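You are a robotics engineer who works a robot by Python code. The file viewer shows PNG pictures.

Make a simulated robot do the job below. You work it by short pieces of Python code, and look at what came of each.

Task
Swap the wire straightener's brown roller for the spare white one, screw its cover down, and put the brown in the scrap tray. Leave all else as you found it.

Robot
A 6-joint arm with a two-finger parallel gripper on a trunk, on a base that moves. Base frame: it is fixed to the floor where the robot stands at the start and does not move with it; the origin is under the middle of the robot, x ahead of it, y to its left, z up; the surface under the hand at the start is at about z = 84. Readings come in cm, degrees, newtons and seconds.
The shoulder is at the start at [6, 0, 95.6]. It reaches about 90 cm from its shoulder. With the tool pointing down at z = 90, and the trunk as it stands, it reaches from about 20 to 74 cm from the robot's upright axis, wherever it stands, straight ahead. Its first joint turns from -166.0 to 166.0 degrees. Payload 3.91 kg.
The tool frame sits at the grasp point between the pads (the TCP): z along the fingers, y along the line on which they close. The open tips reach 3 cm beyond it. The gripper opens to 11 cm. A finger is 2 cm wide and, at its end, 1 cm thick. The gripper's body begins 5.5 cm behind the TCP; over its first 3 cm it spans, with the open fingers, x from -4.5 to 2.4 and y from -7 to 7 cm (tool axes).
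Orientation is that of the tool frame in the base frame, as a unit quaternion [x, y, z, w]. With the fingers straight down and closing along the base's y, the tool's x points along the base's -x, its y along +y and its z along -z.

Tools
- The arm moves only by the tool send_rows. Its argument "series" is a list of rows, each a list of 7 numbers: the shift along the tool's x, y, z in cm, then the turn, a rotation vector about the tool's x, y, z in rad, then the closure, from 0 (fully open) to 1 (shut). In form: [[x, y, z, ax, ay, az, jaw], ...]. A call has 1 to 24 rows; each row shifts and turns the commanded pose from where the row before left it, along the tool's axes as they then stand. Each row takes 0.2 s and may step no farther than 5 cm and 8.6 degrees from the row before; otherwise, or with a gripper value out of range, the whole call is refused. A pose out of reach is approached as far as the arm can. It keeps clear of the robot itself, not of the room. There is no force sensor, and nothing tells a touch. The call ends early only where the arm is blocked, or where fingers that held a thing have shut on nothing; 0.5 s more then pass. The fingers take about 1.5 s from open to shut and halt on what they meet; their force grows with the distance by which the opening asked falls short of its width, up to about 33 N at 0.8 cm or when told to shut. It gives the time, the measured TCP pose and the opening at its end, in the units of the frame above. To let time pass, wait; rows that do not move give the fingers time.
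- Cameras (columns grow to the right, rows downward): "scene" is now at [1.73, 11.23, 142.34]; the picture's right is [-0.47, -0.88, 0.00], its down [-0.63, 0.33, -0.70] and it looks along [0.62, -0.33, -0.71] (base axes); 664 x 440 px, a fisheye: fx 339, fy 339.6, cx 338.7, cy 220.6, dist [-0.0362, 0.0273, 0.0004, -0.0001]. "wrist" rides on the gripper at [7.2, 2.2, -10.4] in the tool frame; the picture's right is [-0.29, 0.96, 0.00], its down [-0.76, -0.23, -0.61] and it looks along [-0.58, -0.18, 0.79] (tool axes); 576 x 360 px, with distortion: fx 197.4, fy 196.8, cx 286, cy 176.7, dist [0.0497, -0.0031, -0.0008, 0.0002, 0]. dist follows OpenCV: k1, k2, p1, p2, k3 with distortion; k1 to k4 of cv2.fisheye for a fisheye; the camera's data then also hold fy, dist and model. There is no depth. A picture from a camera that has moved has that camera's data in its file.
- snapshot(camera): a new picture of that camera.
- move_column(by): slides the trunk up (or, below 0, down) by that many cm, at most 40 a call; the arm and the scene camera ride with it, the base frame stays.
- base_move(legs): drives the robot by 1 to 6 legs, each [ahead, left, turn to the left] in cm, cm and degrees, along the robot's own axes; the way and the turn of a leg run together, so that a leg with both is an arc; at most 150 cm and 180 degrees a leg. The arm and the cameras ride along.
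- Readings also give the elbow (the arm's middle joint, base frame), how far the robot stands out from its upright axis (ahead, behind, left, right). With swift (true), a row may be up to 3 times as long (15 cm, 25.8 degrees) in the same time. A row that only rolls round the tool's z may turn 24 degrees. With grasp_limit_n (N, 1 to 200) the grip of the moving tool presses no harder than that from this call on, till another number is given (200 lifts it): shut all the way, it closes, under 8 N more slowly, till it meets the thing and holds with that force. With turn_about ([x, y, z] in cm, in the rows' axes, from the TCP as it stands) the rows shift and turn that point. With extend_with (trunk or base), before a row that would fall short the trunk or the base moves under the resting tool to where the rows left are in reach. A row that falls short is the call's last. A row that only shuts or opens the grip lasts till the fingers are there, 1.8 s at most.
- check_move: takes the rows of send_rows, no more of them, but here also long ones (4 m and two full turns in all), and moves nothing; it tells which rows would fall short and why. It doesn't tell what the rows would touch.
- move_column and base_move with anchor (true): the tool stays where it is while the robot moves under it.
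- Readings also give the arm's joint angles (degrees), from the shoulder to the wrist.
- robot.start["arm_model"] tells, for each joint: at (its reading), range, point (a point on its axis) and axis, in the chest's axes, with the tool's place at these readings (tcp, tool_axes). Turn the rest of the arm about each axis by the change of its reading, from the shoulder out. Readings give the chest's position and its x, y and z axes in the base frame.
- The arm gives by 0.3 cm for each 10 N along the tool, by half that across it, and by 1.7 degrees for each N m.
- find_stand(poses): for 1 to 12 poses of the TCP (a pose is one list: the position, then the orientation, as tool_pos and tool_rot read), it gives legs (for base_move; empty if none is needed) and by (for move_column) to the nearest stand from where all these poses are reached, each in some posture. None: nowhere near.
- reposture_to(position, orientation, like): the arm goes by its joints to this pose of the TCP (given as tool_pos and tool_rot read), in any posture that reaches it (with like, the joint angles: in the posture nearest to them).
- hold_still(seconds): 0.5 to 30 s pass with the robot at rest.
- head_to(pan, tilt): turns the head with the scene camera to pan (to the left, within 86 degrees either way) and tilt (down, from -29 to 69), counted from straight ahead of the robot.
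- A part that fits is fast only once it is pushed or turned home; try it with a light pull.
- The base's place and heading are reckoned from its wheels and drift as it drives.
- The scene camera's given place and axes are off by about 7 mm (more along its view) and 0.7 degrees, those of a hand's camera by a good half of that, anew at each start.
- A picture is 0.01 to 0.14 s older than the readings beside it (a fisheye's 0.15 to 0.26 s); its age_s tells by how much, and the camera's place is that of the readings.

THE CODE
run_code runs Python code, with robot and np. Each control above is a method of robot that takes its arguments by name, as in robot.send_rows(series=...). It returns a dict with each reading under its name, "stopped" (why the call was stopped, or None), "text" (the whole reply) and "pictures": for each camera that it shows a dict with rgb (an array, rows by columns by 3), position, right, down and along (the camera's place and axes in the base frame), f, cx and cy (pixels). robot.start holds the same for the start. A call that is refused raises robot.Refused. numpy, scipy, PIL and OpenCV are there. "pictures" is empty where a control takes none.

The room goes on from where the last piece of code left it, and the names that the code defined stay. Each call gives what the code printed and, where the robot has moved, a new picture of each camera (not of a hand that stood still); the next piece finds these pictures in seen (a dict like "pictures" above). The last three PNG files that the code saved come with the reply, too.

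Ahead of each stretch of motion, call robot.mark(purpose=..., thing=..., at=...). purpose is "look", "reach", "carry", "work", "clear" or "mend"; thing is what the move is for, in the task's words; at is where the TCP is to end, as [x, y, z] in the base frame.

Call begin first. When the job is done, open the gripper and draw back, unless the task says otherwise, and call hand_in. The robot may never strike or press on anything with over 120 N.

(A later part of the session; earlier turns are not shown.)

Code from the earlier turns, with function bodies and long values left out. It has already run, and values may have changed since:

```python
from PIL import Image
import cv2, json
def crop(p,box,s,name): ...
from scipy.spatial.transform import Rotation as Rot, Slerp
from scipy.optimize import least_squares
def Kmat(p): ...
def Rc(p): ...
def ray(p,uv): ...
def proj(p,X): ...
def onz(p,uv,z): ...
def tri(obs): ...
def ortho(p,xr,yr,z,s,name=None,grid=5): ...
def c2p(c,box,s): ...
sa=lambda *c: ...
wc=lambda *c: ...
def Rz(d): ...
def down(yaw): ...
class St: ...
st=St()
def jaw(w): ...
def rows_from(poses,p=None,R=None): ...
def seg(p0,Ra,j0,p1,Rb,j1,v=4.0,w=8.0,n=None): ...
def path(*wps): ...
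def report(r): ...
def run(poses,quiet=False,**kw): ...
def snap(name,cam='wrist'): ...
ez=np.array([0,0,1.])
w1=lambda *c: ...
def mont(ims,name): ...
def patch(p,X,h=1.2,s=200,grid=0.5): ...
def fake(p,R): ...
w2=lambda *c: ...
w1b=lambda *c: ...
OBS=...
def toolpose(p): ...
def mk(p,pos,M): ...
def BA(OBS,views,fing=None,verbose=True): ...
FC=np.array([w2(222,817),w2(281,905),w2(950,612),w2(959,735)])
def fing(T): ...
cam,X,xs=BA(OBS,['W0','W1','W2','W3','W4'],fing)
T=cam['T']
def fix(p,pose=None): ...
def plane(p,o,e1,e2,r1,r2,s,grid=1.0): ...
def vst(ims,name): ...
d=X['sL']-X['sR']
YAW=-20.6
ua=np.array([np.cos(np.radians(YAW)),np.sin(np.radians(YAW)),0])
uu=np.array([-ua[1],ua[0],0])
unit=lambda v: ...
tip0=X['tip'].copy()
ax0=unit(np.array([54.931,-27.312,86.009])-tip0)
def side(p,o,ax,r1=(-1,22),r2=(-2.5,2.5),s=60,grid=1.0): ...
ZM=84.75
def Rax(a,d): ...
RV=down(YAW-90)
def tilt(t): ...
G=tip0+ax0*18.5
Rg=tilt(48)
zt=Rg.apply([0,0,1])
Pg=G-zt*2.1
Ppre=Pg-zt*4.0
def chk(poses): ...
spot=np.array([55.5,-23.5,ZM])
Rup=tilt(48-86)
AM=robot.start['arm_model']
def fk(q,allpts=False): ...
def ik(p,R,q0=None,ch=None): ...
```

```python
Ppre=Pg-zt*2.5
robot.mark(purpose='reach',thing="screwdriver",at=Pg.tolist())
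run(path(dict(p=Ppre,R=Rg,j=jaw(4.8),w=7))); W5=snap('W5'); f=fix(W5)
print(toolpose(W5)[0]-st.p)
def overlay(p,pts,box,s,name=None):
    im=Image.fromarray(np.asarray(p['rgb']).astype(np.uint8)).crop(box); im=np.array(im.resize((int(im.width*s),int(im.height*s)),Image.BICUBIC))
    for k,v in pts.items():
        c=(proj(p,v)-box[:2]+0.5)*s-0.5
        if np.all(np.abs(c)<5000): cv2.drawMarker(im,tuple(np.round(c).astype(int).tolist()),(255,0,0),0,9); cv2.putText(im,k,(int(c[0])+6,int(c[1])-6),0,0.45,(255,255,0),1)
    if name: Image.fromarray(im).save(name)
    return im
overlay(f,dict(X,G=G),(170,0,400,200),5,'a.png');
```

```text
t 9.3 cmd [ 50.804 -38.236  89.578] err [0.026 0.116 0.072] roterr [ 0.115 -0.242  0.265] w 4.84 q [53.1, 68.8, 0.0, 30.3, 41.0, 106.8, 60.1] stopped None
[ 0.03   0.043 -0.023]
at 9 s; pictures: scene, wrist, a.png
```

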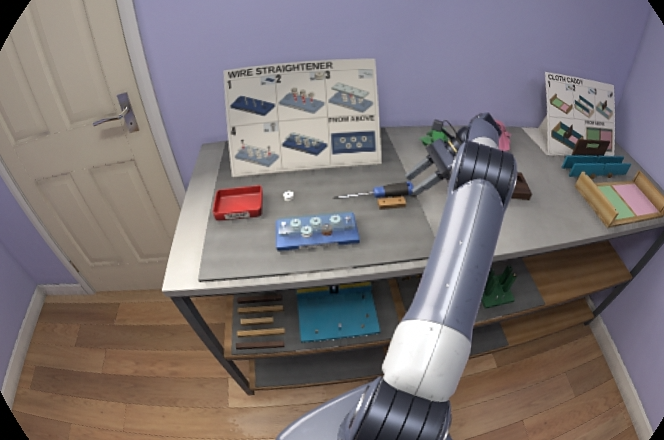

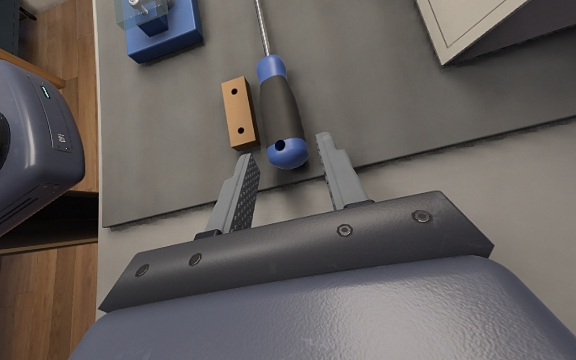

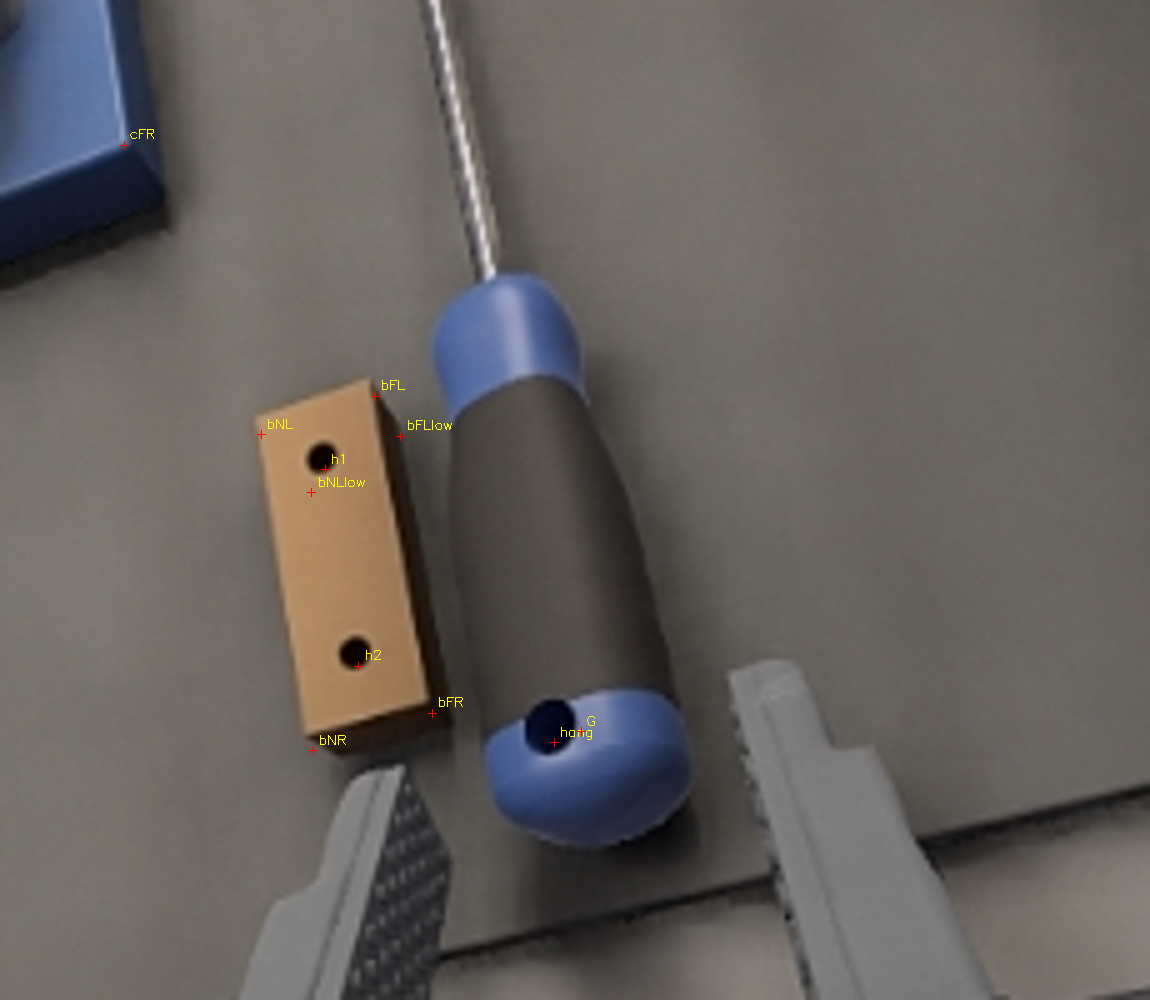

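```python
overlay(f,X,(100,0,220,75),10,'a.png')
for n,c in {'h1':(322,458),'h2':(355,652),'bNL':(255,418),'bFL':(369,379),'bNR':(307,738),'bFR':(429,702),'hang':(549,727),'cFR':(125,147)}.items(): OBS[n]['W5']=w2(*c)
FC2=np.array([w2(404,766),w2(452,862),w2(729,675)])
cam,X,xs=BA(OBS,['W0','W1','W2','W3','W4','W5'],None)
T=cam['T']; print(onz(T,FC,3.0),onz(T,FC2,3.0),T['position'])
```

```text
cost 57.35106115052011 he [ 0.255  0.107 -0.023 -0.334  0.361  0.249] [0.075 0.057 0.113 0.115 0.147 0.143] scene [ 0.712 -0.562 -0.438 -0.024  0.333  0.081]
W0 [-0.024 -0.017 -0.015 -0.042 -0.013  0.021]
W1 [ 0.06   0.023 -0.018  0.03   0.004  0.007]
W2 [-0.051  0.01   0.018  0.026  0.014 -0.051]
W3 [ 0.007 -0.005  0.004 -0.026  0.003  0.035]
W4 [ 0.004 -0.008  0.009  0.002 -0.005  0.002]
W5 [ 0.003 -0.     0.004  0.013  0.003 -0.041]
sR [ 47.653 -15.801  89.265] [0.04  0.046 0.102] {'W0': [-0.1, 0.1], 'W1': [0.1, 0.1], 'W2': [-0.1, -0.1], 'W3': [0.0, 0.1], 'S': [0.0, 0.2]}
sL [52.606 -2.599 89.276] [0.057 0.064 0.124] {'W1': [0.1, 0.5], 'W2': [-0.2, -0.7], 'W3': [0.1, 0.3], 'S': [0.4, 0.6]}
br [ 48.2   -10.854  88.658] [0.045 0.044 0.108] {'W0': [0.1, -0.2], 'W1': [0.2, -0.2], 'W2': [0.2, 0.2], 'W3': [0.2, 0.3], 'S': [0.1, 0.0]}
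pR [ 49.749 -13.787  88.45 ] [0.043 0.046 0.109] {'W0': [0.1, -0.5], 'W1': [0.2, -0.1], 'W2': [0.1, 0.3], 'W3': [0.0, 0.2], 'S': [-0.0, -0.5]}
pM [51.284 -9.646 88.534] [0.047 0.047 0.111] {'W0': [-0.5, -0.0], 'W1': [0.1, -0.0], 'W2': [-0.2, 0.1], 'W3': [-0.1, -0.3], 'S': [0.0, -0.9]}
pL [52.841 -5.48  88.627] [0.053 0.055 0.115] {'W0': [0.2, -0.0], 'W1': [-0.2, 0.1], 'W2': [-0.2, 0.2], 'W3': [-0.2, -0.5], 'S': [0.2, -0.4]}
FL [49.742 -6.702 88.592] [0.05  0.05  0.111] {'W0': [-0.2, -0.0], 'W1': [0.0, -0.2], 'W2': [0.2, 0.1], 'W3': [-0.1, -0.0], 'S': [-0.3, -0.9]}
cNR [ 43.117 -16.1    86.564] [0.044 0.049 0.106] {'W0': [0.3, -0.0], 'W1': [-0.5, 0.4], 'W2': [-0.3, -0.9], 'W3': [0.3, -0.3], 'S': [-0.3, 0.2]}
cFR [ 50.878 -19.025  86.61 ] [0.042 0.048 0.085] {'W0': [-0.1, -0.5], 'W1': [-0.4, -0.2], 'W2': [0.0, -0.0], 'W3': [0.2, -0.2], 'W5': [0.3, -0.4]}
cFL [57.188 -2.219 86.483] [0.075 0.071 0.16 ] {'W1': [0.0, -0.3], 'W2': [0.2, 0.2]}
cNL [49.344  0.655 86.511] [0.15  0.12  0.283] {'W0': [0.0, 0.0], 'S': [0.2, 0.2]}
gNR [ 44.966 -15.985  89.002] [0.041 0.045 0.101] {'W0': [0.0, -0.1], 'W1': [0.1, -0.1], 'W2': [0.1, 0.1], 'W3': [-0.0, 0.1]}
gFR [ 49.617 -17.697  88.999] [0.041 0.074 0.13 ] {'W1': [-0.1, 0.1], 'W2': [0.1, -0.0], 'W3': [-0.2, -0.2]}
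gFL [55.336 -2.347 88.91 ] [0.065 0.068 0.138] {'W1': [0.0, -0.1], 'W2': [0.1, 0.1]}
spare [64.618 -8.236 86.08 ] [0.133 0.076 0.186] {'W0': [-0.1, 0.2], 'W2': [-0.0, -0.1], 'S': [0.2, 0.6]}
tip [ 58.57  -17.767  85.545] [0.06  0.067 0.121] {'W0': [-0.2, 0.3], 'W1': [-0.1, 0.2], 'W2': [-0.2, -0.1], 'W3': [-0.1, -0.3], 'S': [-0.5, 0.8]}
h1 [ 50.749 -27.602  86.444] [0.046 0.05  0.082] {'W1': [0.2, -0.1], 'W4': [0.2, 0.1], 'W5': [-0.2, -0.1]}
h2 [ 49.335 -31.352  86.42 ] [0.049 0.053 0.082] {'W0': [0.1, 0.2], 'W1': [0.1, -0.0], 'W4': [0.1, 0.0], 'W5': [-0.2, 0.1]}
bNR [ 47.785 -32.185  86.362] [0.051 0.053 0.083] {'W0': [-0.1, 0.3], 'W1': [-0.3, -0.3], 'W4': [0.0, -0.2], 'W5': [0.2, -0.0]}
bFR [ 50.012 -33.011  86.433] [0.051 0.056 0.083] {'W0': [-0.0, 0.1], 'W1': [0.0, -0.2], 'W4': [0.2, 0.1], 'W5': [-0.1, -0.1]}
bNL [ 50.077 -25.978  86.39 ] [0.044 0.047 0.082] {'W1': [0.2, -0.2], 'W4': [-0.2, -0.1], 'W3': [0.4, 1.0], 'W5': [0.0, 0.2]}
bFL [ 52.304 -26.815  86.382] [0.046 0.049 0.082] {'W1': [0.4, 0.1], 'W4': [-0.1, -0.1], 'W3': [-0.0, 0.7], 'W5': [0.0, 0.3]}
bNLlow [ 50.115 -26.428  84.695] [0.05  0.154 0.185] {'W1': [-0.0, 0.0], 'W3': [-0.0, -0.0]}
bFLlow [ 52.298 -26.836  85.144] [0.049 0.051 0.096] {'W1': [0.0, 0.6], 'W3': [-0.5, -0.5], 'W4': [-0.0, 0.1]}
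hang [ 51.583 -35.485  88.18 ] [0.054 0.062 0.085] {'W0': [0.2, 0.0], 'W1': [-0.0, 0.0], 'W4': [-0.1, 0.1], 'W5': [0.1, 0.0]}
[[ 0.853 -5.776  3.   ]
 [-1.049 -5.728  3.   ]
 [ 0.857  5.672  3.   ]
 [-1.162  5.654  3.   ]] [[ 0.866 -2.619  3.   ]
 [-1.071 -2.591  3.   ]
 [ 0.861  2.535  3.   ]] [  7.475   2.267 -10.453]
at 9 s; pictures: a.png
```

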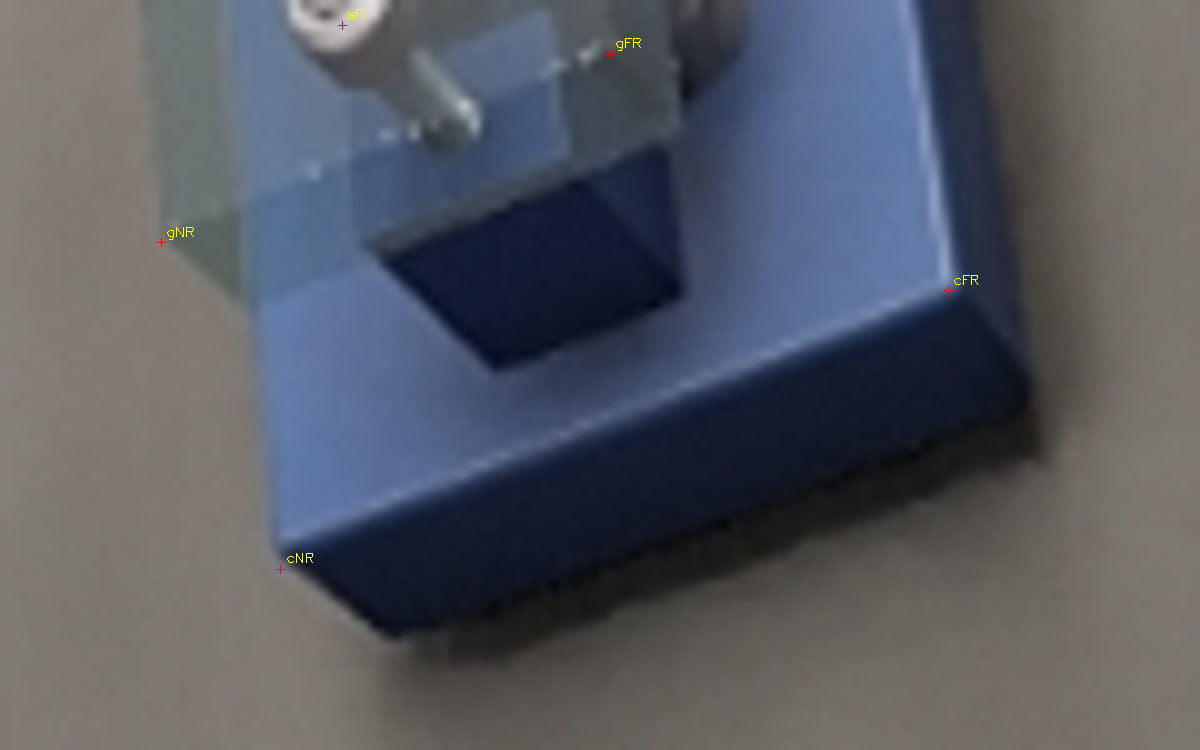

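```python
w5=lambda *c:c2p(c,(100,0),10)
OBS['cNR']['W5']=w5(277,550); OBS['cFR']['W5']=w5(955,287)
def fing(T):
    a=onz(T,FC,3.0); b=onz(T,FC2,3.0); s=6.16/((a[2,1]-a[0,1])-(b[2,1]-b[0,1]))
    sx=T['position'][0]/(T['position'][0]-a[:,0].mean()); q=T['position']+(a-T['position'])*sx
    return np.array([(s-sx)/0.01,q[:,1].mean()/0.03,(q[0,2]-2.9)/0.2])
cam,X,xs=BA(OBS,['W0','W1','W2','W3','W4','W5'],fing,verbose=False)
T=cam['T']; print(xs[:12],fing(T)); print({k:np.round(v,2).tolist() for k,v in X.items()})
tip0=X['tip'].copy(); ax0=unit(tri([(cam['W3'],w2(989,936)),(cam['W4'],w2(399,33))])[0]-tip0)
G=tip0+ax0*18.4; G[2]-=0.08; print(G)
Pg=G-zt*2.0; ZM=85.05
print('clear',(X['bFR']-(Pg+zt*2.9))@zt)
run(path(dict(p=Pg,v=0.9)))
run(path(dict(j=1.0)))
W6=snap('W6'); overlay(fix(W6),dict(X,G=G),(170,0,400,220),5,'a.png');
```

```text
[ 0.246  0.132  0.018 -0.254  0.35   0.26   0.747 -0.566 -0.475 -0.038  0.348  0.085] [-0.36  -0.056 -0.525]
{'sR': [47.66, -15.81, 89.24], 'sL': [52.62, -2.61, 89.24], 'br': [48.21, -10.86, 88.63], 'pR': [49.76, -13.79, 88.42], 'pM': [51.29, -9.66, 88.5], 'pL': [52.85, -5.49, 88.59], 'FL': [49.75, -6.71, 88.56], 'cNR': [43.13, -16.1, 86.55], 'cFR': [50.89, -19.02, 86.61], 'cFL': [57.2, -2.23, 86.44], 'cNL': [49.35, 0.64, 86.47], 'gNR': [44.97, -15.99, 88.98], 'gFR': [49.62, -17.7, 88.97], 'gFL': [55.35, -2.36, 88.86], 'spare': [64.61, -8.25, 86.05], 'tip': [58.57, -17.77, 85.52], 'h1': [50.74, -27.61, 86.43], 'h2': [49.33, -31.36, 86.41], 'bNR': [47.78, -32.19, 86.35], 'bFR': [50.01, -33.01, 86.43], 'bNL': [50.07, -25.98, 86.38], 'bFL': [52.3, -26.82, 86.37], 'bNLlow': [50.11, -26.43, 84.69], 'bFLlow': [52.29, -26.84, 85.12], 'hang': [51.58, -35.48, 88.18]}
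[ 52.038 -34.914  86.889]
clear 0.20025174421905226
t 10.2 cmd [ 51.515 -36.306  88.228] err [ 0.115 -0.044  0.122] roterr [ 0.127 -0.177  0.119] w 4.84 q [51.5, 67.4, 0.0, 35.3, 41.0, 103.0, 58.9] stopped None
t 11.0 cmd [ 51.515 -36.306  88.228] err [ 0.085 -0.114 -0.058] roterr [ 0.067 -0.091  0.146] w 3.25 q [51.5, 67.5, 0.0, 35.2, 40.9, 103.1, 58.9] stopped None
at 11 s; pictures: scene, wrist, a.png
```

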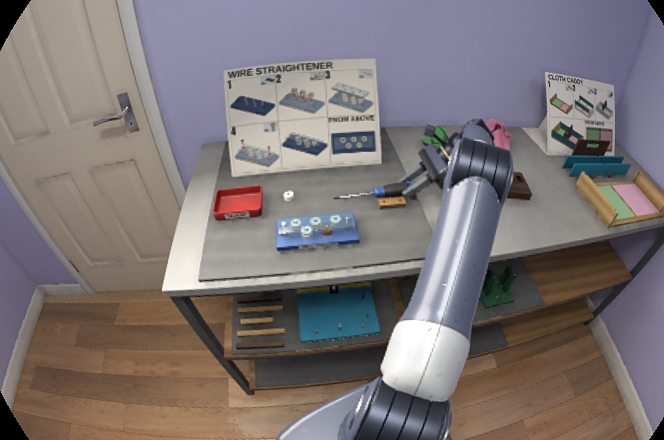

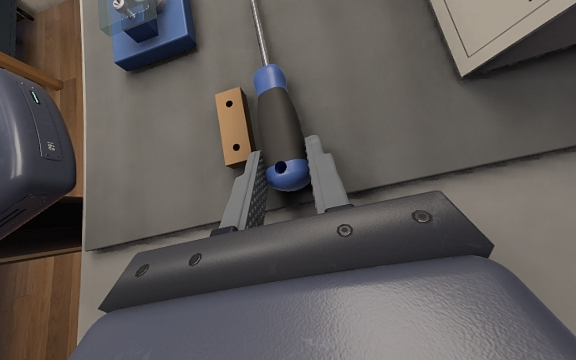

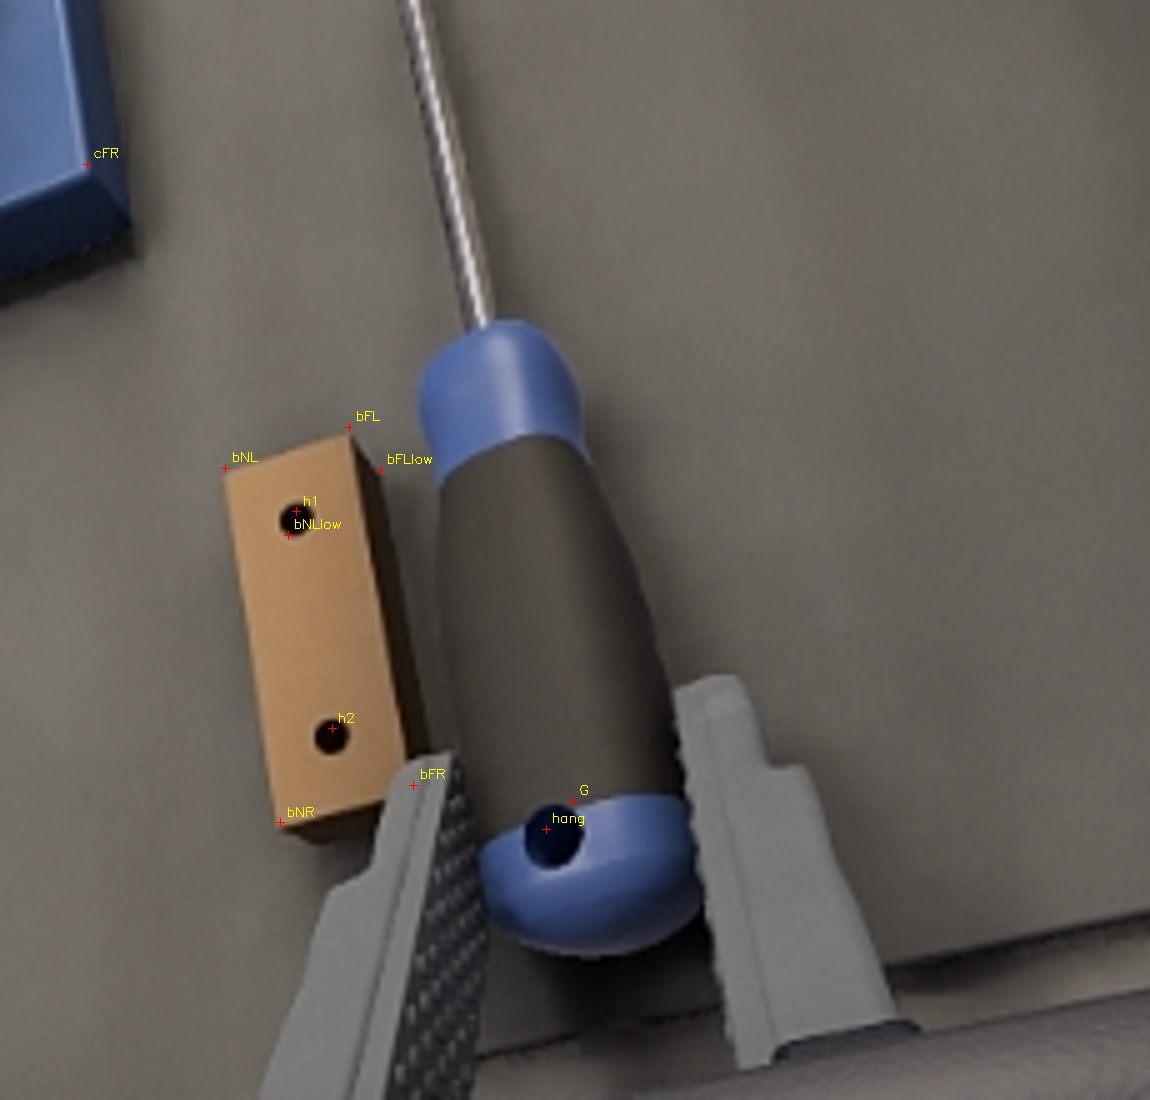

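```python
print('sheet corner',onz(cam['W4'],w2(1280,119),ZM))
q6,R6=toolpose(W6); tipT=R6.inv().apply(tip0-q6); axT=R6.inv().apply(ax0); print(tipT,axT)
tipT[1]=0; ang=np.degrees(np.arctan2(-axT[0],-axT[2])); print(ang, tipT-axT*tipT[0]/axT[0])
def tippath(tT,*wps):
    t,R,j=st.p+st.R.apply(tT),st.R,st.j; out=[]
    for w in wps:
        q=np.array(w.get('p',t),float);Q=w.get('R',R);k=w.get('j',j)
        out+=[(a-B.apply(tT),B,c) for a,B,c in seg(t,R,j,q,Q,k,w.get('v',3.0),w.get('w',8.0),w.get('n'))]; t,R,j=q,Q,k
    return out
spot=np.array([55.0,-23.5,ZM]); Rup=tilt(-ang)
t0=st.p+st.R.apply(tipT)
ps=tippath(tipT,dict(p=t0+ez*0.4,n=1),dict(p=t0+ez*2.0,R=tilt(44),n=2),dict(p=spot+ez*1.5,R=Rup,w=7.5))
print(ps[-1][0]); 
robot.mark(purpose='carry',thing="screwdriver",at=ps[-1][0].tolist())
run(ps); W7=snap('W7'); S7=snap('S7','scene')
def fixS(p): return mk(p,p['position']+xs[6:9],Rot.from_rotvec(np.radians(xs[9:12])).as_matrix()@Rc(p))
def inT(p): return mk(p,T['position'],Rc(T))
tw=toolpose(W7)[0]+toolpose(W7)[1].apply(tipT)
mont([overlay(inT(W7),{str(s):tipT+axT*s for s in (4,6,8,10)},(170,0,400,220),4),overlay(fixS(S7),dict(t=tw,spot=spot),(280,90,420,240),6)],'a.png')
```

```text
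sheet corner [ 65.645 -36.854  85.05 ]
[11.288  0.066 16.625] [-0.608 -0.009 -0.794]
37.41492696694988 [ 0.    -0.166  1.869]
[ 55.4   -22.437 106.613]
t 15.0 cmd [ 55.4   -22.437 106.613] err [ 0.19  -0.053 -0.193] roterr [ 0.212  0.174 -0.121] w 3.24 q [11.4, 40.3, 0.0, 48.9, -37.0, 96.3, 96.9] stopped None
at 15 s; pictures: scene, wrist, a.png
```

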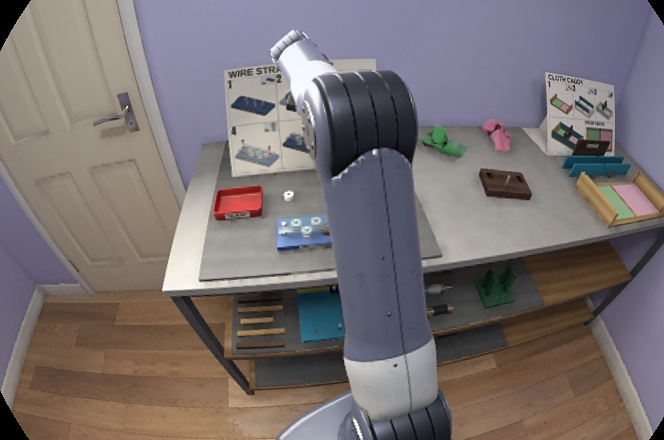

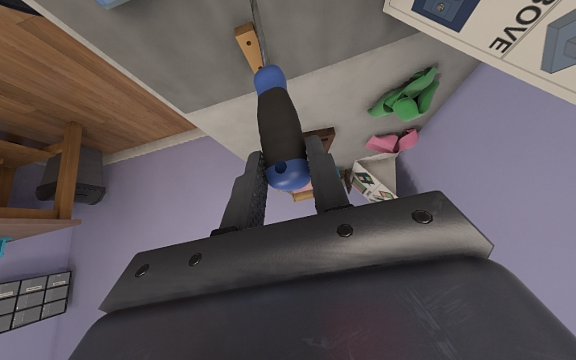

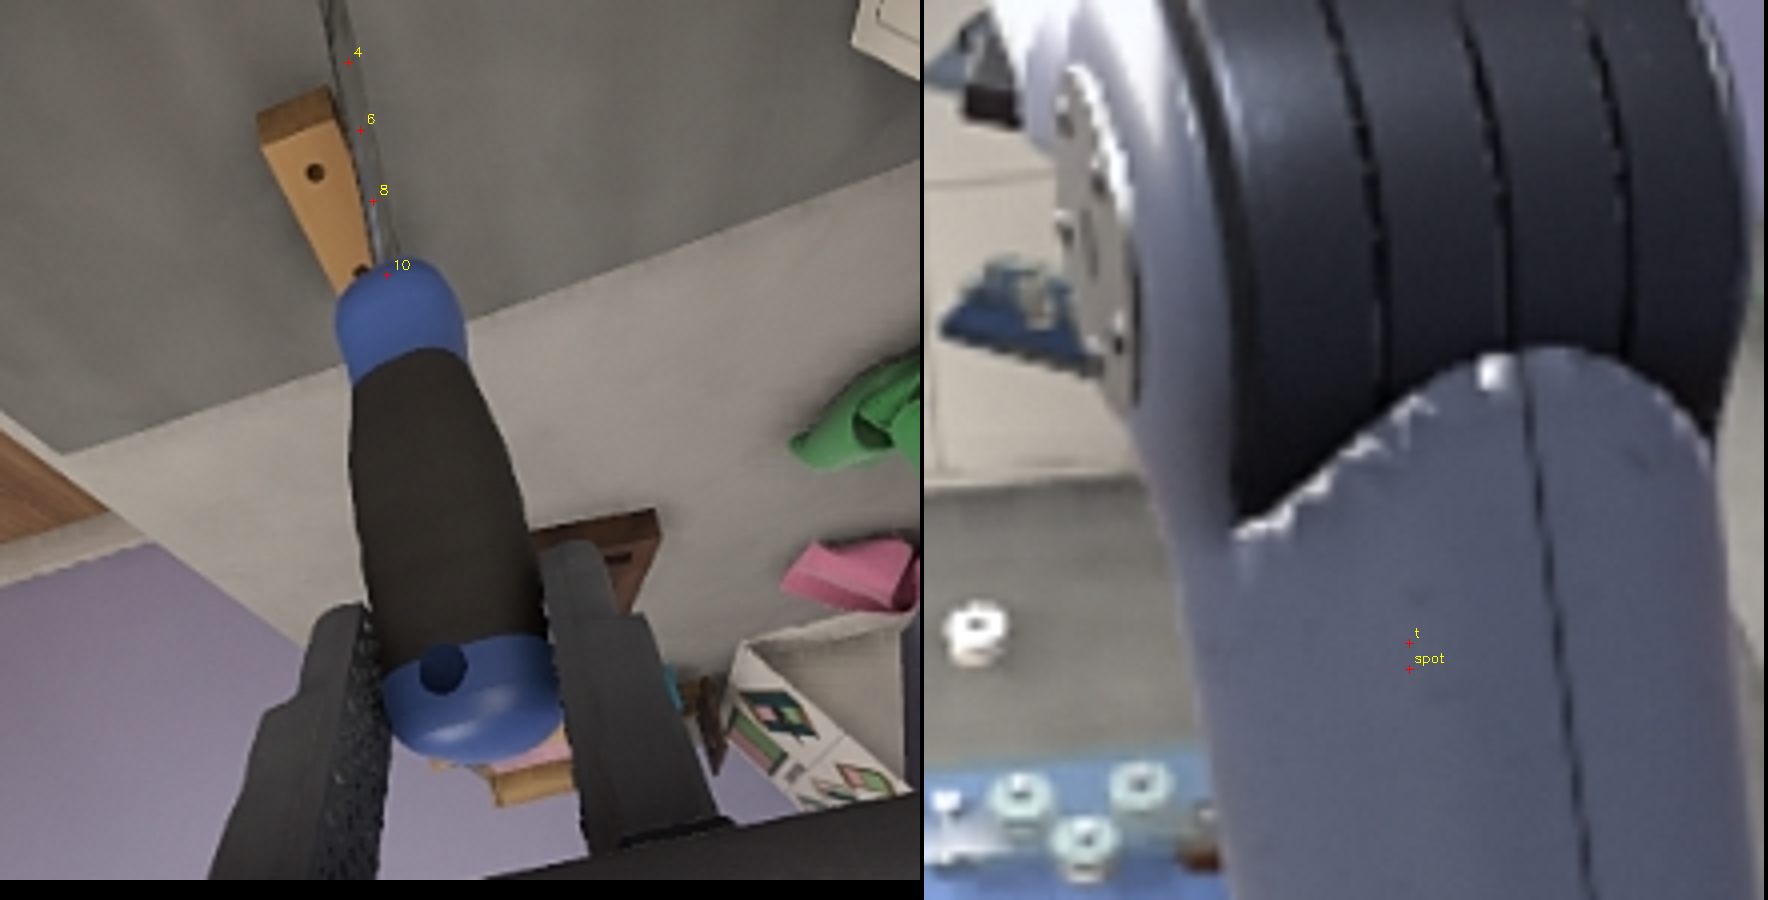

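```python
robot.mark(purpose='work',thing="screwdriver",at=(spot+ez*18.5).tolist())
run(tippath(tipT,dict(p=spot+ez*0.1,n=3)))
piv=np.array([0,0,1.87]); c0=st.p+st.R.apply(piv); print(c0)
run(tippath(piv,dict(n=2),dict(p=c0-ez*0.35,n=1),dict(p=c0-ez*0.6,R=tilt(-12),n=6)),grasp_limit_n=3)
W8=snap('W8')
a=np.radians(12); axp=-np.array([np.sin(a),0,np.cos(a)]); tp=piv-axp*18.05
overlay(inT(W8),{str(s):tp+axp*s for s in (0,1.5,4,6,8,10)},(170,0,400,220),5,'a.png');
```

```text
t 16.0 cmd [ 55.4   -22.437 105.213] err [ 0.21  -0.143 -0.263] roterr [ 0.212  0.174 -0.121] w 3.24 q [11.5, 40.6, 0.0, 50.8, -36.8, 94.5, 98.1] stopped None
[ 55.    -23.5   103.728]
t 18.5 cmd [ 55.137 -23.136 104.957] err [-0.037 -0.034 -0.157] roterr [0.076 0.209 0.098] w 3.22 q [20.8, 38.6, 0.0, 47.9, -12.0, 93.4, 89.0] stopped None
at 19 s; pictures: scene, wrist, a.png
```

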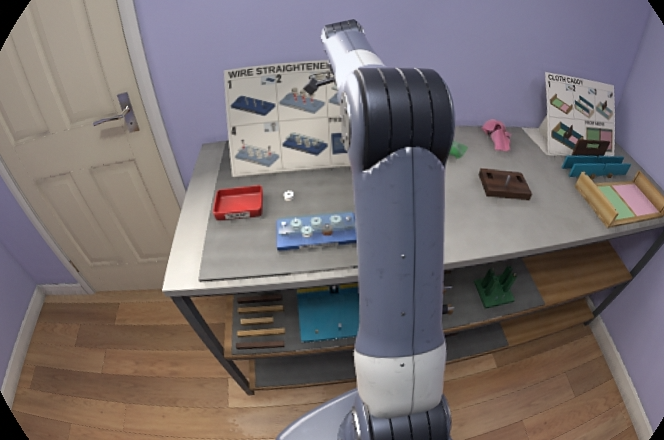

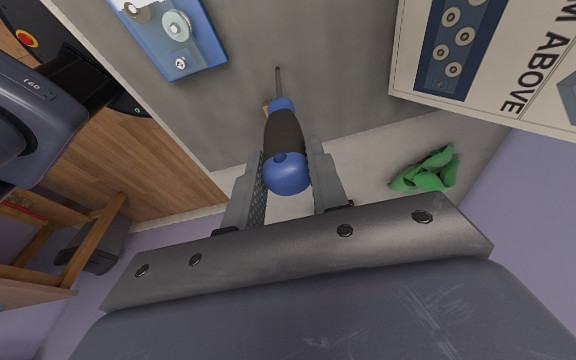

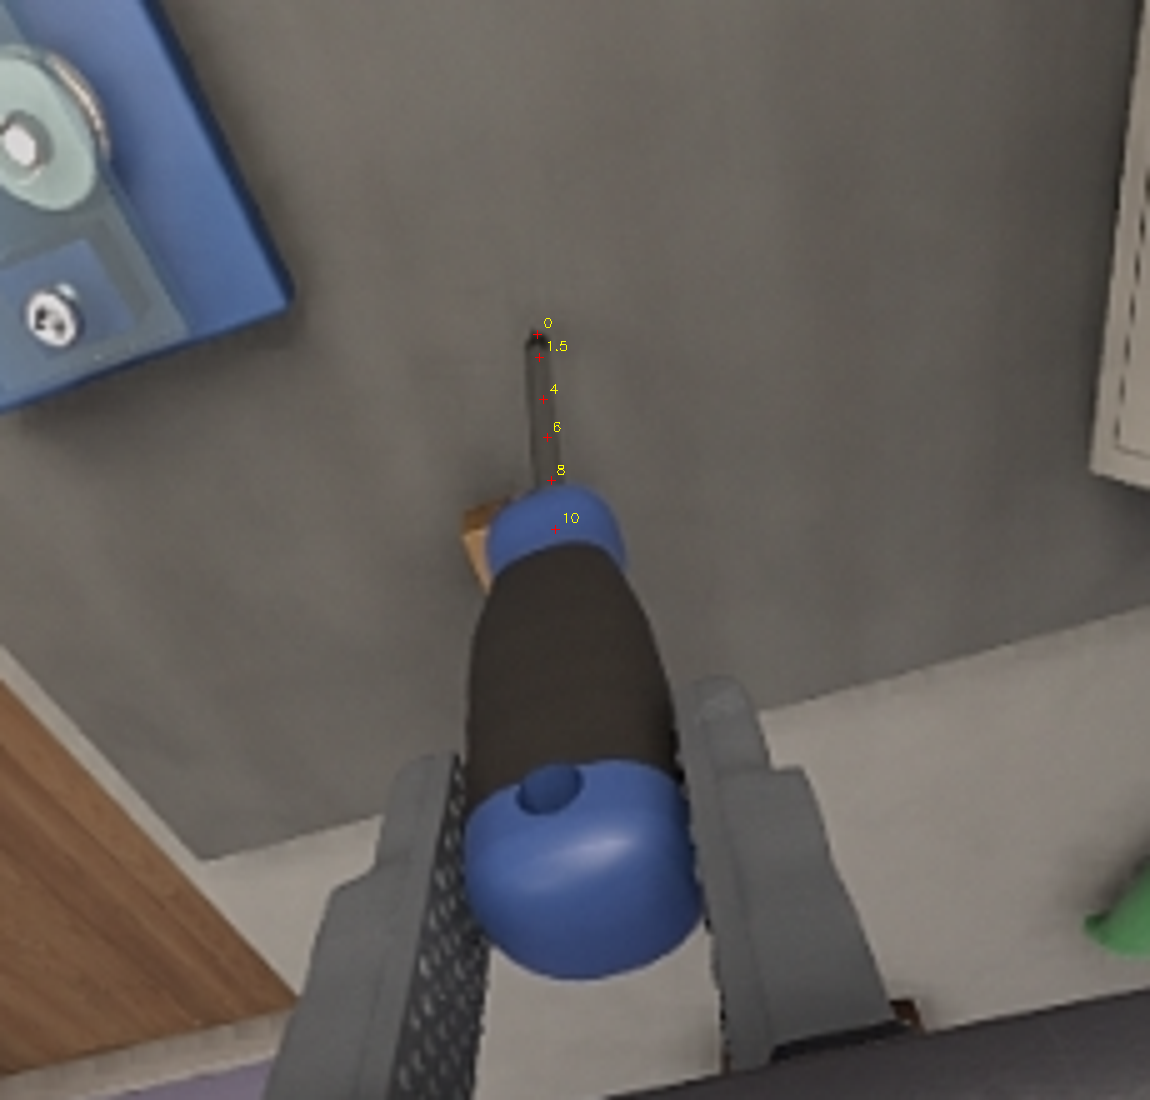

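```python
from scipy.ndimage import map_coordinates
def samp(img,uv): return map_coordinates(img,[uv[...,1],uv[...,0]],order=1,mode='nearest')
def blue(p):
    a=np.asarray(p['rgb']).astype(float); return a[...,2]-a[...,0]
def frame(ax,tow):
    e1=unit(tow-ax*(tow@ax)); return e1,np.cross(ax,e1)
def ring_edges(p,tip,ax,s,r,half=60):
    e1,e2=frame(ax,p['position']-(tip+ax*s)); B=blue(p); out=[]
    for a in np.radians(np.arange(-half,half+1,6)):
        ss=np.linspace(-0.6,0.6,49); uv=proj(p,tip+np.outer(s+ss,ax)+r*(np.cos(a)*e1+np.sin(a)*e2)); v=samp(B,uv)
        lo,hi=v[:5].mean(),v[-5:].mean()
        if abs(hi-lo)<20: continue
        fr=np.clip((v-lo)/(hi-lo),0,1); i=np.argmax(fr>0.5)
        if i==0: continue
        t=(0.5-fr[i-1])/(fr[i]-fr[i-1]); out.append(uv[i-1]+(uv[i]-uv[i-1])*t)
    return np.array(out)
def ring_res(p,uv,tip,ax,s,r):
    e1,e2=frame(ax,p['position']-(tip+ax*s)); a=np.radians(np.arange(-110,111,2.))[:,None]
    c=proj(p,tip+ax*s+r*(np.cos(a)*e1+np.sin(a)*e2)); d=uv[:,None]-c[None]; i=np.clip(np.argmin((d**2).sum(-1),1),1,len(c)-2)
    t=c[i+1]-c[i-1]; t/=np.linalg.norm(t,axis=1)[:,None]; e=uv-c[i]; return e[:,0]*t[:,1]-e[:,1]*t[:,0]
E={(v,k):ring_edges(cam[v],tip0,ax0,*sr,half=72) for v in ['W4','W5','W1'] for k,sr in enumerate([(12.7,1.25),(19.0,1.62)]) if (v,k)!=('W1',0)}
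def f(x):
    ax=unit(ax0+ua*x[4]+ez*x[5]); return np.concatenate([ring_res(cam[v],uv,tip0,ax,x[2*k],x[2*k+1]) for (v,k),uv in E.items()]+[[(x[1]-1.25)/0.03,(x[3]-1.63)/0.02]])
s=least_squares(f,[12.7,1.25,19,1.62,0,0],loss='soft_l1',f_scale=0.3); print(s.x,np.std(s.fun)); RINGS=[tuple(s.x[:2]),tuple(s.x[2:4])]
def fitdrv(p,tip,ax,tipuv=None):
    p=inT(p)
    for it in range(2):
        E=[ring_edges(p,tip,ax,*sr,half=h) for sr,h in zip(RINGS,(45,72))]
        def f(x):
            a=unit([x[3],x[4],-1]); r=[ring_res(p,e,x[:3],a,*sr) for e,sr in zip(E,RINGS) if len(e)]
            r.append([(x[1]+a[1]*18)/0.02])
            if tipuv is not None: r.append(3*(proj(p,x[:3])-tipuv))
            return np.concatenate(r)
        s=least_squares(f,np.r_[tip,-ax[0]/ax[2],-ax[1]/ax[2]],loss='soft_l1',f_scale=0.3); tip=s.x[:3]; ax=unit([s.x[3],s.x[4],-1])
    print('tip',tip,'lean',np.degrees(np.arctan(-s.x[3:5])),'at s=18',tip+ax*18,'rms',np.std(s.fun),[len(e) for e in E]); return tip,ax
t7,a7=fitdrv(W7,tipT,axT)
t8,a8=fitdrv(W8,tp,axp,w2(536,330))
q,R=toolpose(W8); print(q+R.apply(t8),R.apply(a8),onz(fix(W8),w2(536,330),ZM))
```

```text
[12.722  1.248 18.882  1.634  0.003 -0.012] 1.4583706259920917
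tip [11.397  0.153 16.666] lean [39.705  0.631] at s=18 [-0.101  0.     2.818] rms 0.4743858105697559 [16, 22]
tip [ 3.796 -0.03  19.848] lean [12.6   -0.101] at s=18 [-0.131  0.001  2.281] rms 0.5998213896829346 [16, 22]
[ 54.868 -23.571  84.688] [ 0.002 -0.011  1.   ] [ 54.938 -23.46   85.05 ]
at 19 s; pictures: none, as the robot has not moved
```

```python
c1=st.p+st.R.apply(piv); c2=np.array([54.92,-23.48,c1[2]-0.4])
run(tippath(piv,dict(p=c2,R=RV,n=3),dict(p=c2-ez*1.3,n=4)))
run(path(dict(n=2)),grasp_limit_n=200)
W9=snap('W9'); tp=np.array([0,0,18.15]); axp=np.array([0,0,-1.])
mont([overlay(inT(W9),{str(s):tp+axp*s for s in (0,)},(220,50,350,220),5),overlay(inT(W9),{},(265,85,305,135),17)],'a.png'); print(toolpose(W9)[0],proj(T,tp))
```

```text
t 20.3 cmd [ 54.92  -23.48  103.298] err [ 0.03  -0.09   0.152] roterr [ 0.319 -0.058  0.077] w 3.22 q [25.8, 39.0, 0.0, 49.1, 0.2, 91.9, 84.7] stopped None
t 20.8 cmd [ 54.92  -23.48  103.298] err [ 0.01  -0.07   0.112] roterr [ 0.319 -0.058  0.077] w 3.15 q [25.8, 39.0, 0.0, 49.2, 0.2, 91.8, 84.7] stopped None
[ 54.942 -23.659 103.386] [285.528  97.953]
at 21 s; pictures: scene, wrist, a.png
```

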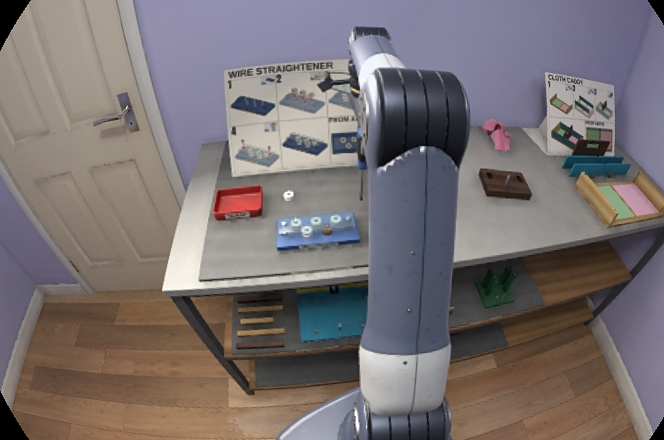

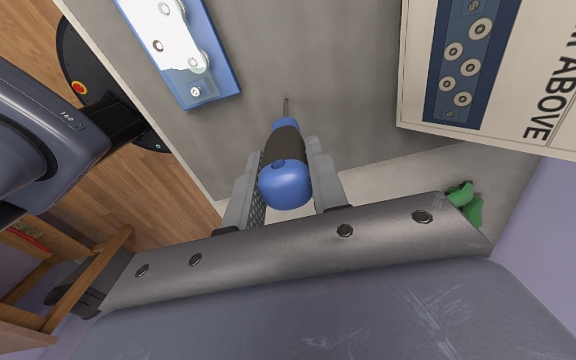

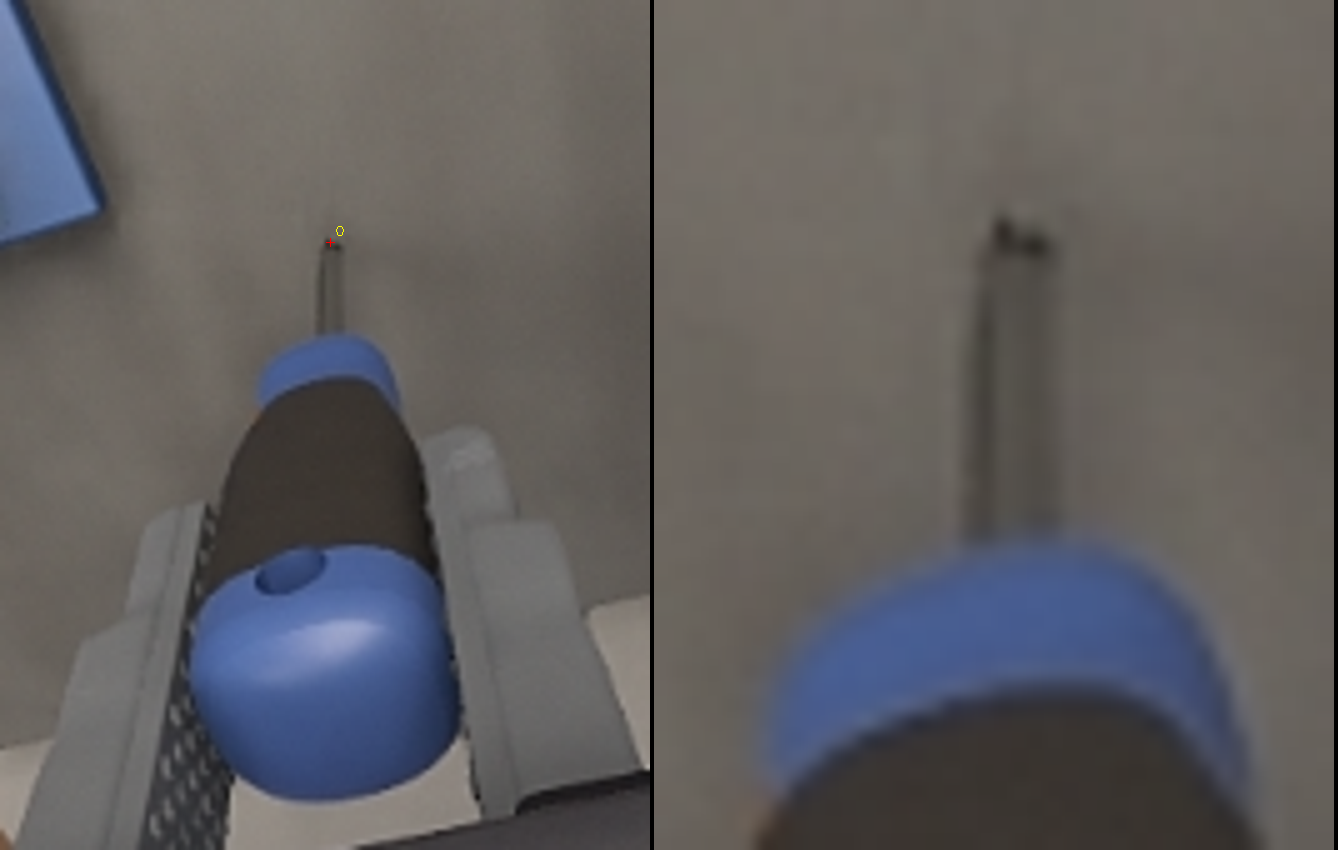

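```python
ex=np.array([1.,0,0]); ey=np.array([0,1.,0])
def top(p,o,h=0.8,s=200,g=0.5): return plane(p,o,ex,ey,(-h,h),(-h,h),s,g)
def hst(ims): 
    h=max(i.shape[0] for i in ims); return np.hstack([np.pad(i,((0,h-i.shape[0]),(0,4),(0,0))) for i in ims])
vst([hst([top(cam[v],X['sL']) for v in ['W1','W2','W3']]),hst([top(c,X['sR']) for c in [cam['W1'],cam['W2'],fix(W6),fix(W8)]]),hst([top(c,X['sR']) for c in [cam['W0'],cam['W3'],fix(W9)]])],'a.png')
```

```text
at 21 s; pictures: a.png
```

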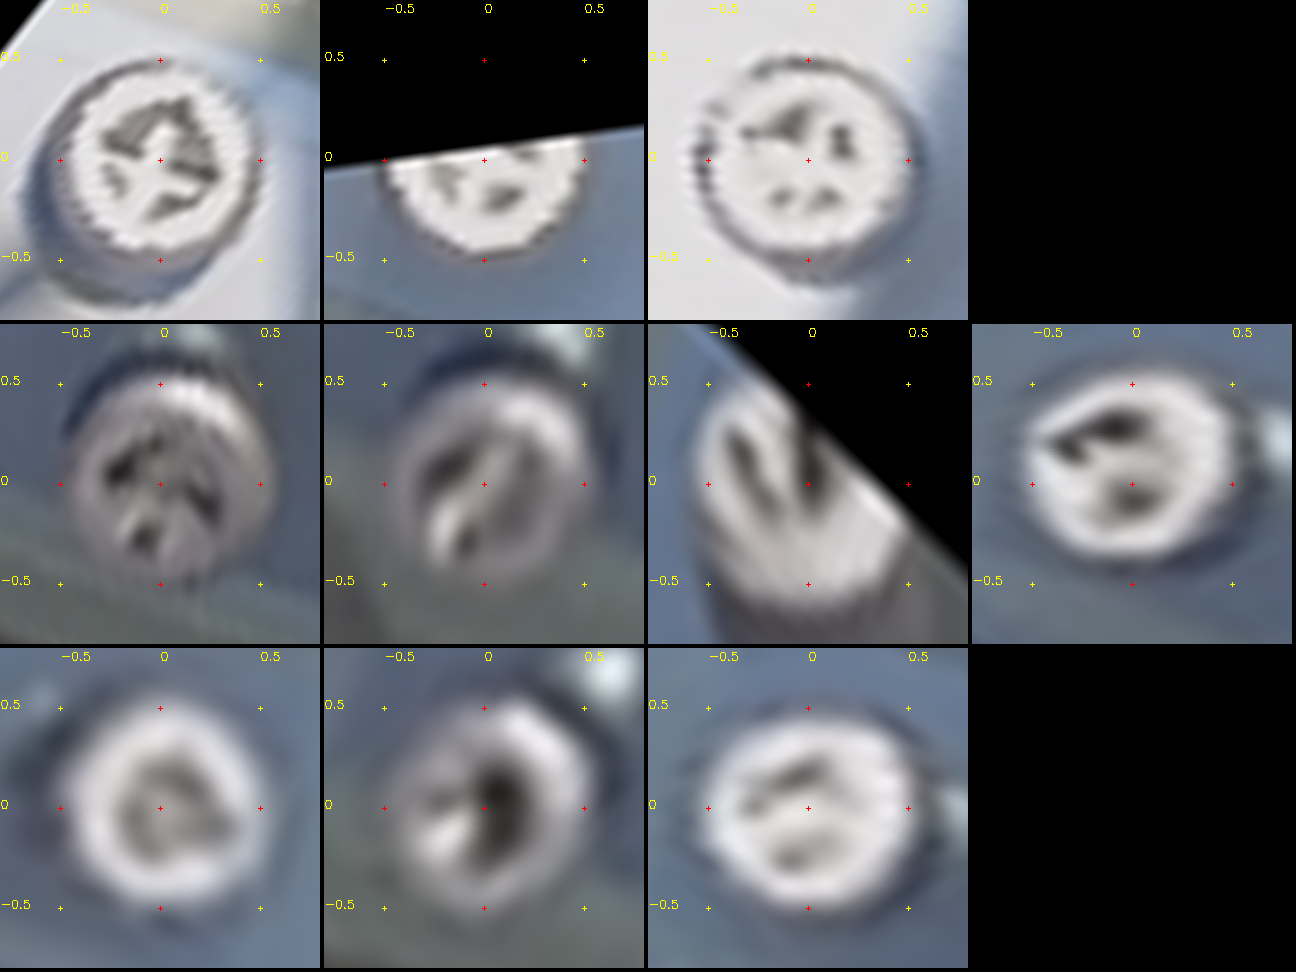

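```python
O=(X['sL']+X['sR'])/2; O[2]=0
for k in ['sL','sR','br','FL','pL','pM','pR','cNR','cFR','cFL','gNR','gFR','gFL','h1','h2','spare']: print(k,np.round([(X[k]-O)@ua,(X[k]-O)@uu,X[k][2]],2))
def L(a,u,z): return O+ua*a+uu*u+ez*z
PINS={'pM':(1.24,0),'pR':(1.24,-4.42),'pL':(1.24,4.42),'FL':(-1.24,2.21),'br':(-1.24,-2.21)}
from scipy.ndimage import gaussian_filter1d
def find_edges(p,img,Xs,Ns,rng,sign,thr):
    u0=proj(p,Xs); tang=proj(p,Xs+np.cross(ez,Ns)*0.01)-u0; n=np.c_[tang[:,1],-tang[:,0]]; n/=np.linalg.norm(n,axis=1)[:,None]+1e-12
    n*=np.sign(((proj(p,Xs+Ns*0.01)-u0)*n).sum(1))[:,None]
    t=np.arange(-rng,rng+0.01,0.1); v=samp(img,u0[:,None]+n[:,None]*t[None,:,None]); g=sign*gaussian_filter1d(v,6,axis=1,order=1,mode='nearest')*10
    i=g.argmax(1); ok=(g.max(1)>thr)&(i>3)&(i<len(t)-4)&(u0[:,1]>2)&(u0[:,0]>2)&(u0[:,0]<573)&(u0[:,1]<230)
    return u0+n*t[i][:,None],n,ok
def rim(p,c,r,half=100):
    d=c-p['position']; a0=np.arctan2(d[1],d[0]); a=a0+np.radians(np.arange(-half,half+1,10.)); N=np.c_[np.cos(a),np.sin(a),0*a]; return c+r*N,N
red=lambda p:np.asarray(p['rgb'])[...,0].astype(float)
x=np.array([87.8,1.15,1.24,2.21,0,0,0])
def rc(k,x): return L(np.sign(PINS[k][0])*x[2]+x[4]-PINS[k][1]*x[6],PINS[k][1]/2.21*x[3]+x[5]+PINS[k][0]*x[6],x[0])
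for it in range(3):
    D=[]
    for v in ['W1','W2','W3','W0']:
        for k in ['pM','pR','pL','FL']:
            Xs,N=rim(cam[v],rc(k,x),x[1]); e,n,ok=find_edges(cam[v],red(cam[v]),Xs,N,3,-1,8); D.append((v,k,N[ok],e[ok],n[ok]))
    s=least_squares(lambda x:np.concatenate([((proj(cam[v],rc(k,x)+x[1]*N)-e)*n).sum(1) for v,k,N,e,n in D if len(N)]),x,loss='soft_l1',f_scale=0.3); x=s.x
print(x,np.std(s.fun),len(s.fun))
print('post',tri([(cam['W1'],w1(378,515)),(cam['W3'],w2(568,797)),(cam['W2'],w2(342,776))]), tri([(cam['W1'],w1(299,360)),(cam['W3'],w2(476,816)),(cam['W2'],w2(243,742))]),tri([(cam['W1'],w1(1183,248)),(cam['W3'],w2(332,160)),(cam['W2'],w2(639,138))]))
```

```text
sL [-0.    7.05 89.24]
sR [ 0.   -7.05 89.24]
br [-1.22 -2.23 88.63]
FL [-1.24  2.2  88.56]
pL [ 1.23  4.43 88.59]
pM [ 1.24 -0.01 88.5 ]
pR [ 1.26 -4.43 88.42]
cNR [-4.14 -8.92 86.55]
cFR [ 4.16 -8.92 86.61]
cFL [ 4.15  9.01 86.44]
gNR [-2.45 -8.16 88.98]
gFR [ 2.51 -8.13 88.97]
gFL [ 2.47  8.24 88.86]
h1 [  7.04 -17.01  86.43]
h2 [  7.04 -21.01  86.41]
spare [13.21  5.99 86.05]
[87.959  1.189  1.239  2.215  0.003 -0.005  0.003] 0.45571820374639066 274
post (array([ 48.994, -15.457,  87.899]), [array([-0.6, -0.7]), array([-0.5, -0.8]), array([0.5, 1.1])]) (array([ 46.971, -14.584,  88.133]), [array([0.1, 0.5]), array([0.1, 0.3]), array([-0.1, -0.5])]) (array([53.4  , -3.829, 88.091]), [array([ 0.2, -0.2]), array([ 0.1, -0.3]), array([-0.3,  0.4])])
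at 21 s; pictures: none, as the robot has not moved
```

```python
ZR,RR=87.96,1.189
def locate(p,keys=('pM','pR','pL','FL'),verbose=True):
    q0,Q0=toolpose(p); x=np.zeros(4); img=red(p)
    pose=lambda x:(q0+x[:3],Rz(x[3])*Q0)
    for it,rng in enumerate([3.5,2,2]):
        c=fix(p,pose(x)); D=[]
        for k in keys:
            Xs,N=rim(c,L(*PINS[k],ZR),RR,110); e,n,ok=find_edges(c,img,Xs,N,rng,-1,8)
            if ok.any(): D.append((Xs[ok],e[ok],n[ok]))
        if not D: print('no edges'); return pose(x)
        Xs,e,n=[np.vstack(a) for a in zip(*D)]
        s=least_squares(lambda x:np.r_[((proj(fix(p,pose(x)),Xs)-e)*n).sum(1)/0.4,x[:2]/0.3,x[2]/0.05,x[3]/0.15],x,loss='cauchy',f_scale=1); x=s.x
    if verbose: print('loc',x,'n',len(e),'med',np.median(np.abs(s.fun[:-4]))*0.4)
    return pose(x)
tipT=np.array([0,0,18.3]); ZS=89.24
SR=L(0,-7.05,ZS); SL=L(0,7.05,ZS)
t0=st.p+st.R.apply(tipT)
robot.mark(purpose='carry',thing="screwdriver to the cover's right screw",at=(SR+ez*18.3).tolist())
run(tippath(tipT,dict(p=t0+ez*2.5,n=1),dict(p=t0*0.8+0.2*np.r_[SR[:2],t0[2]]+ez*5.5,n=2),dict(p=SR+ez*1.5,n=3),dict(p=SR+ez*0.6,n=2)))
N=[0]
def look(S,name='a.png',keys=('pM','pR','pL','FL')):
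    N[0]+=1; w=snap('H%d'%N[0]); s=snap('HS%d'%N[0],'scene'); q,R=locate(w,keys); c=fix(w,(q,R)); t=q+R.apply(tipT)
    print('H%d'%N[0],'tip-target',t-S,' cmd tip-target',st.p+st.R.apply(tipT)-S)
    u=np.round(proj(fixS(s),S)).astype(int)
    vst([hst([overlay(c,{},(236,48,336,148),6),overlay(c,{'':S},(274,86,298,110),25)]),hst([overlay(fixS(s),{},(u[0]-50,u[1]-30,u[0]+50,u[1]+30),7),overlay(fixS(s),{'':S},(u[0]-10,u[1]-12,u[0]+10,u[1]+8),21)])],name)
    return t-S
e=look(SR)
```

```text
t 22.9 cmd [ 47.657 -15.807 108.14 ] err [ 0.043 -0.003  0.04 ] roterr [ 0.319 -0.058  0.237] w 3.12 q [21.0, 22.1, 0.0, 66.1, 0.3, 92.0, 89.4] stopped None
loc [-0.067 -0.129  0.032 -0.126] n 68 med 0.09493884364533144
H1 tip-target [-0.035 -0.065  0.587]  cmd tip-target [0.  0.  0.6]
at 23 s; pictures: scene, wrist, a.png
```

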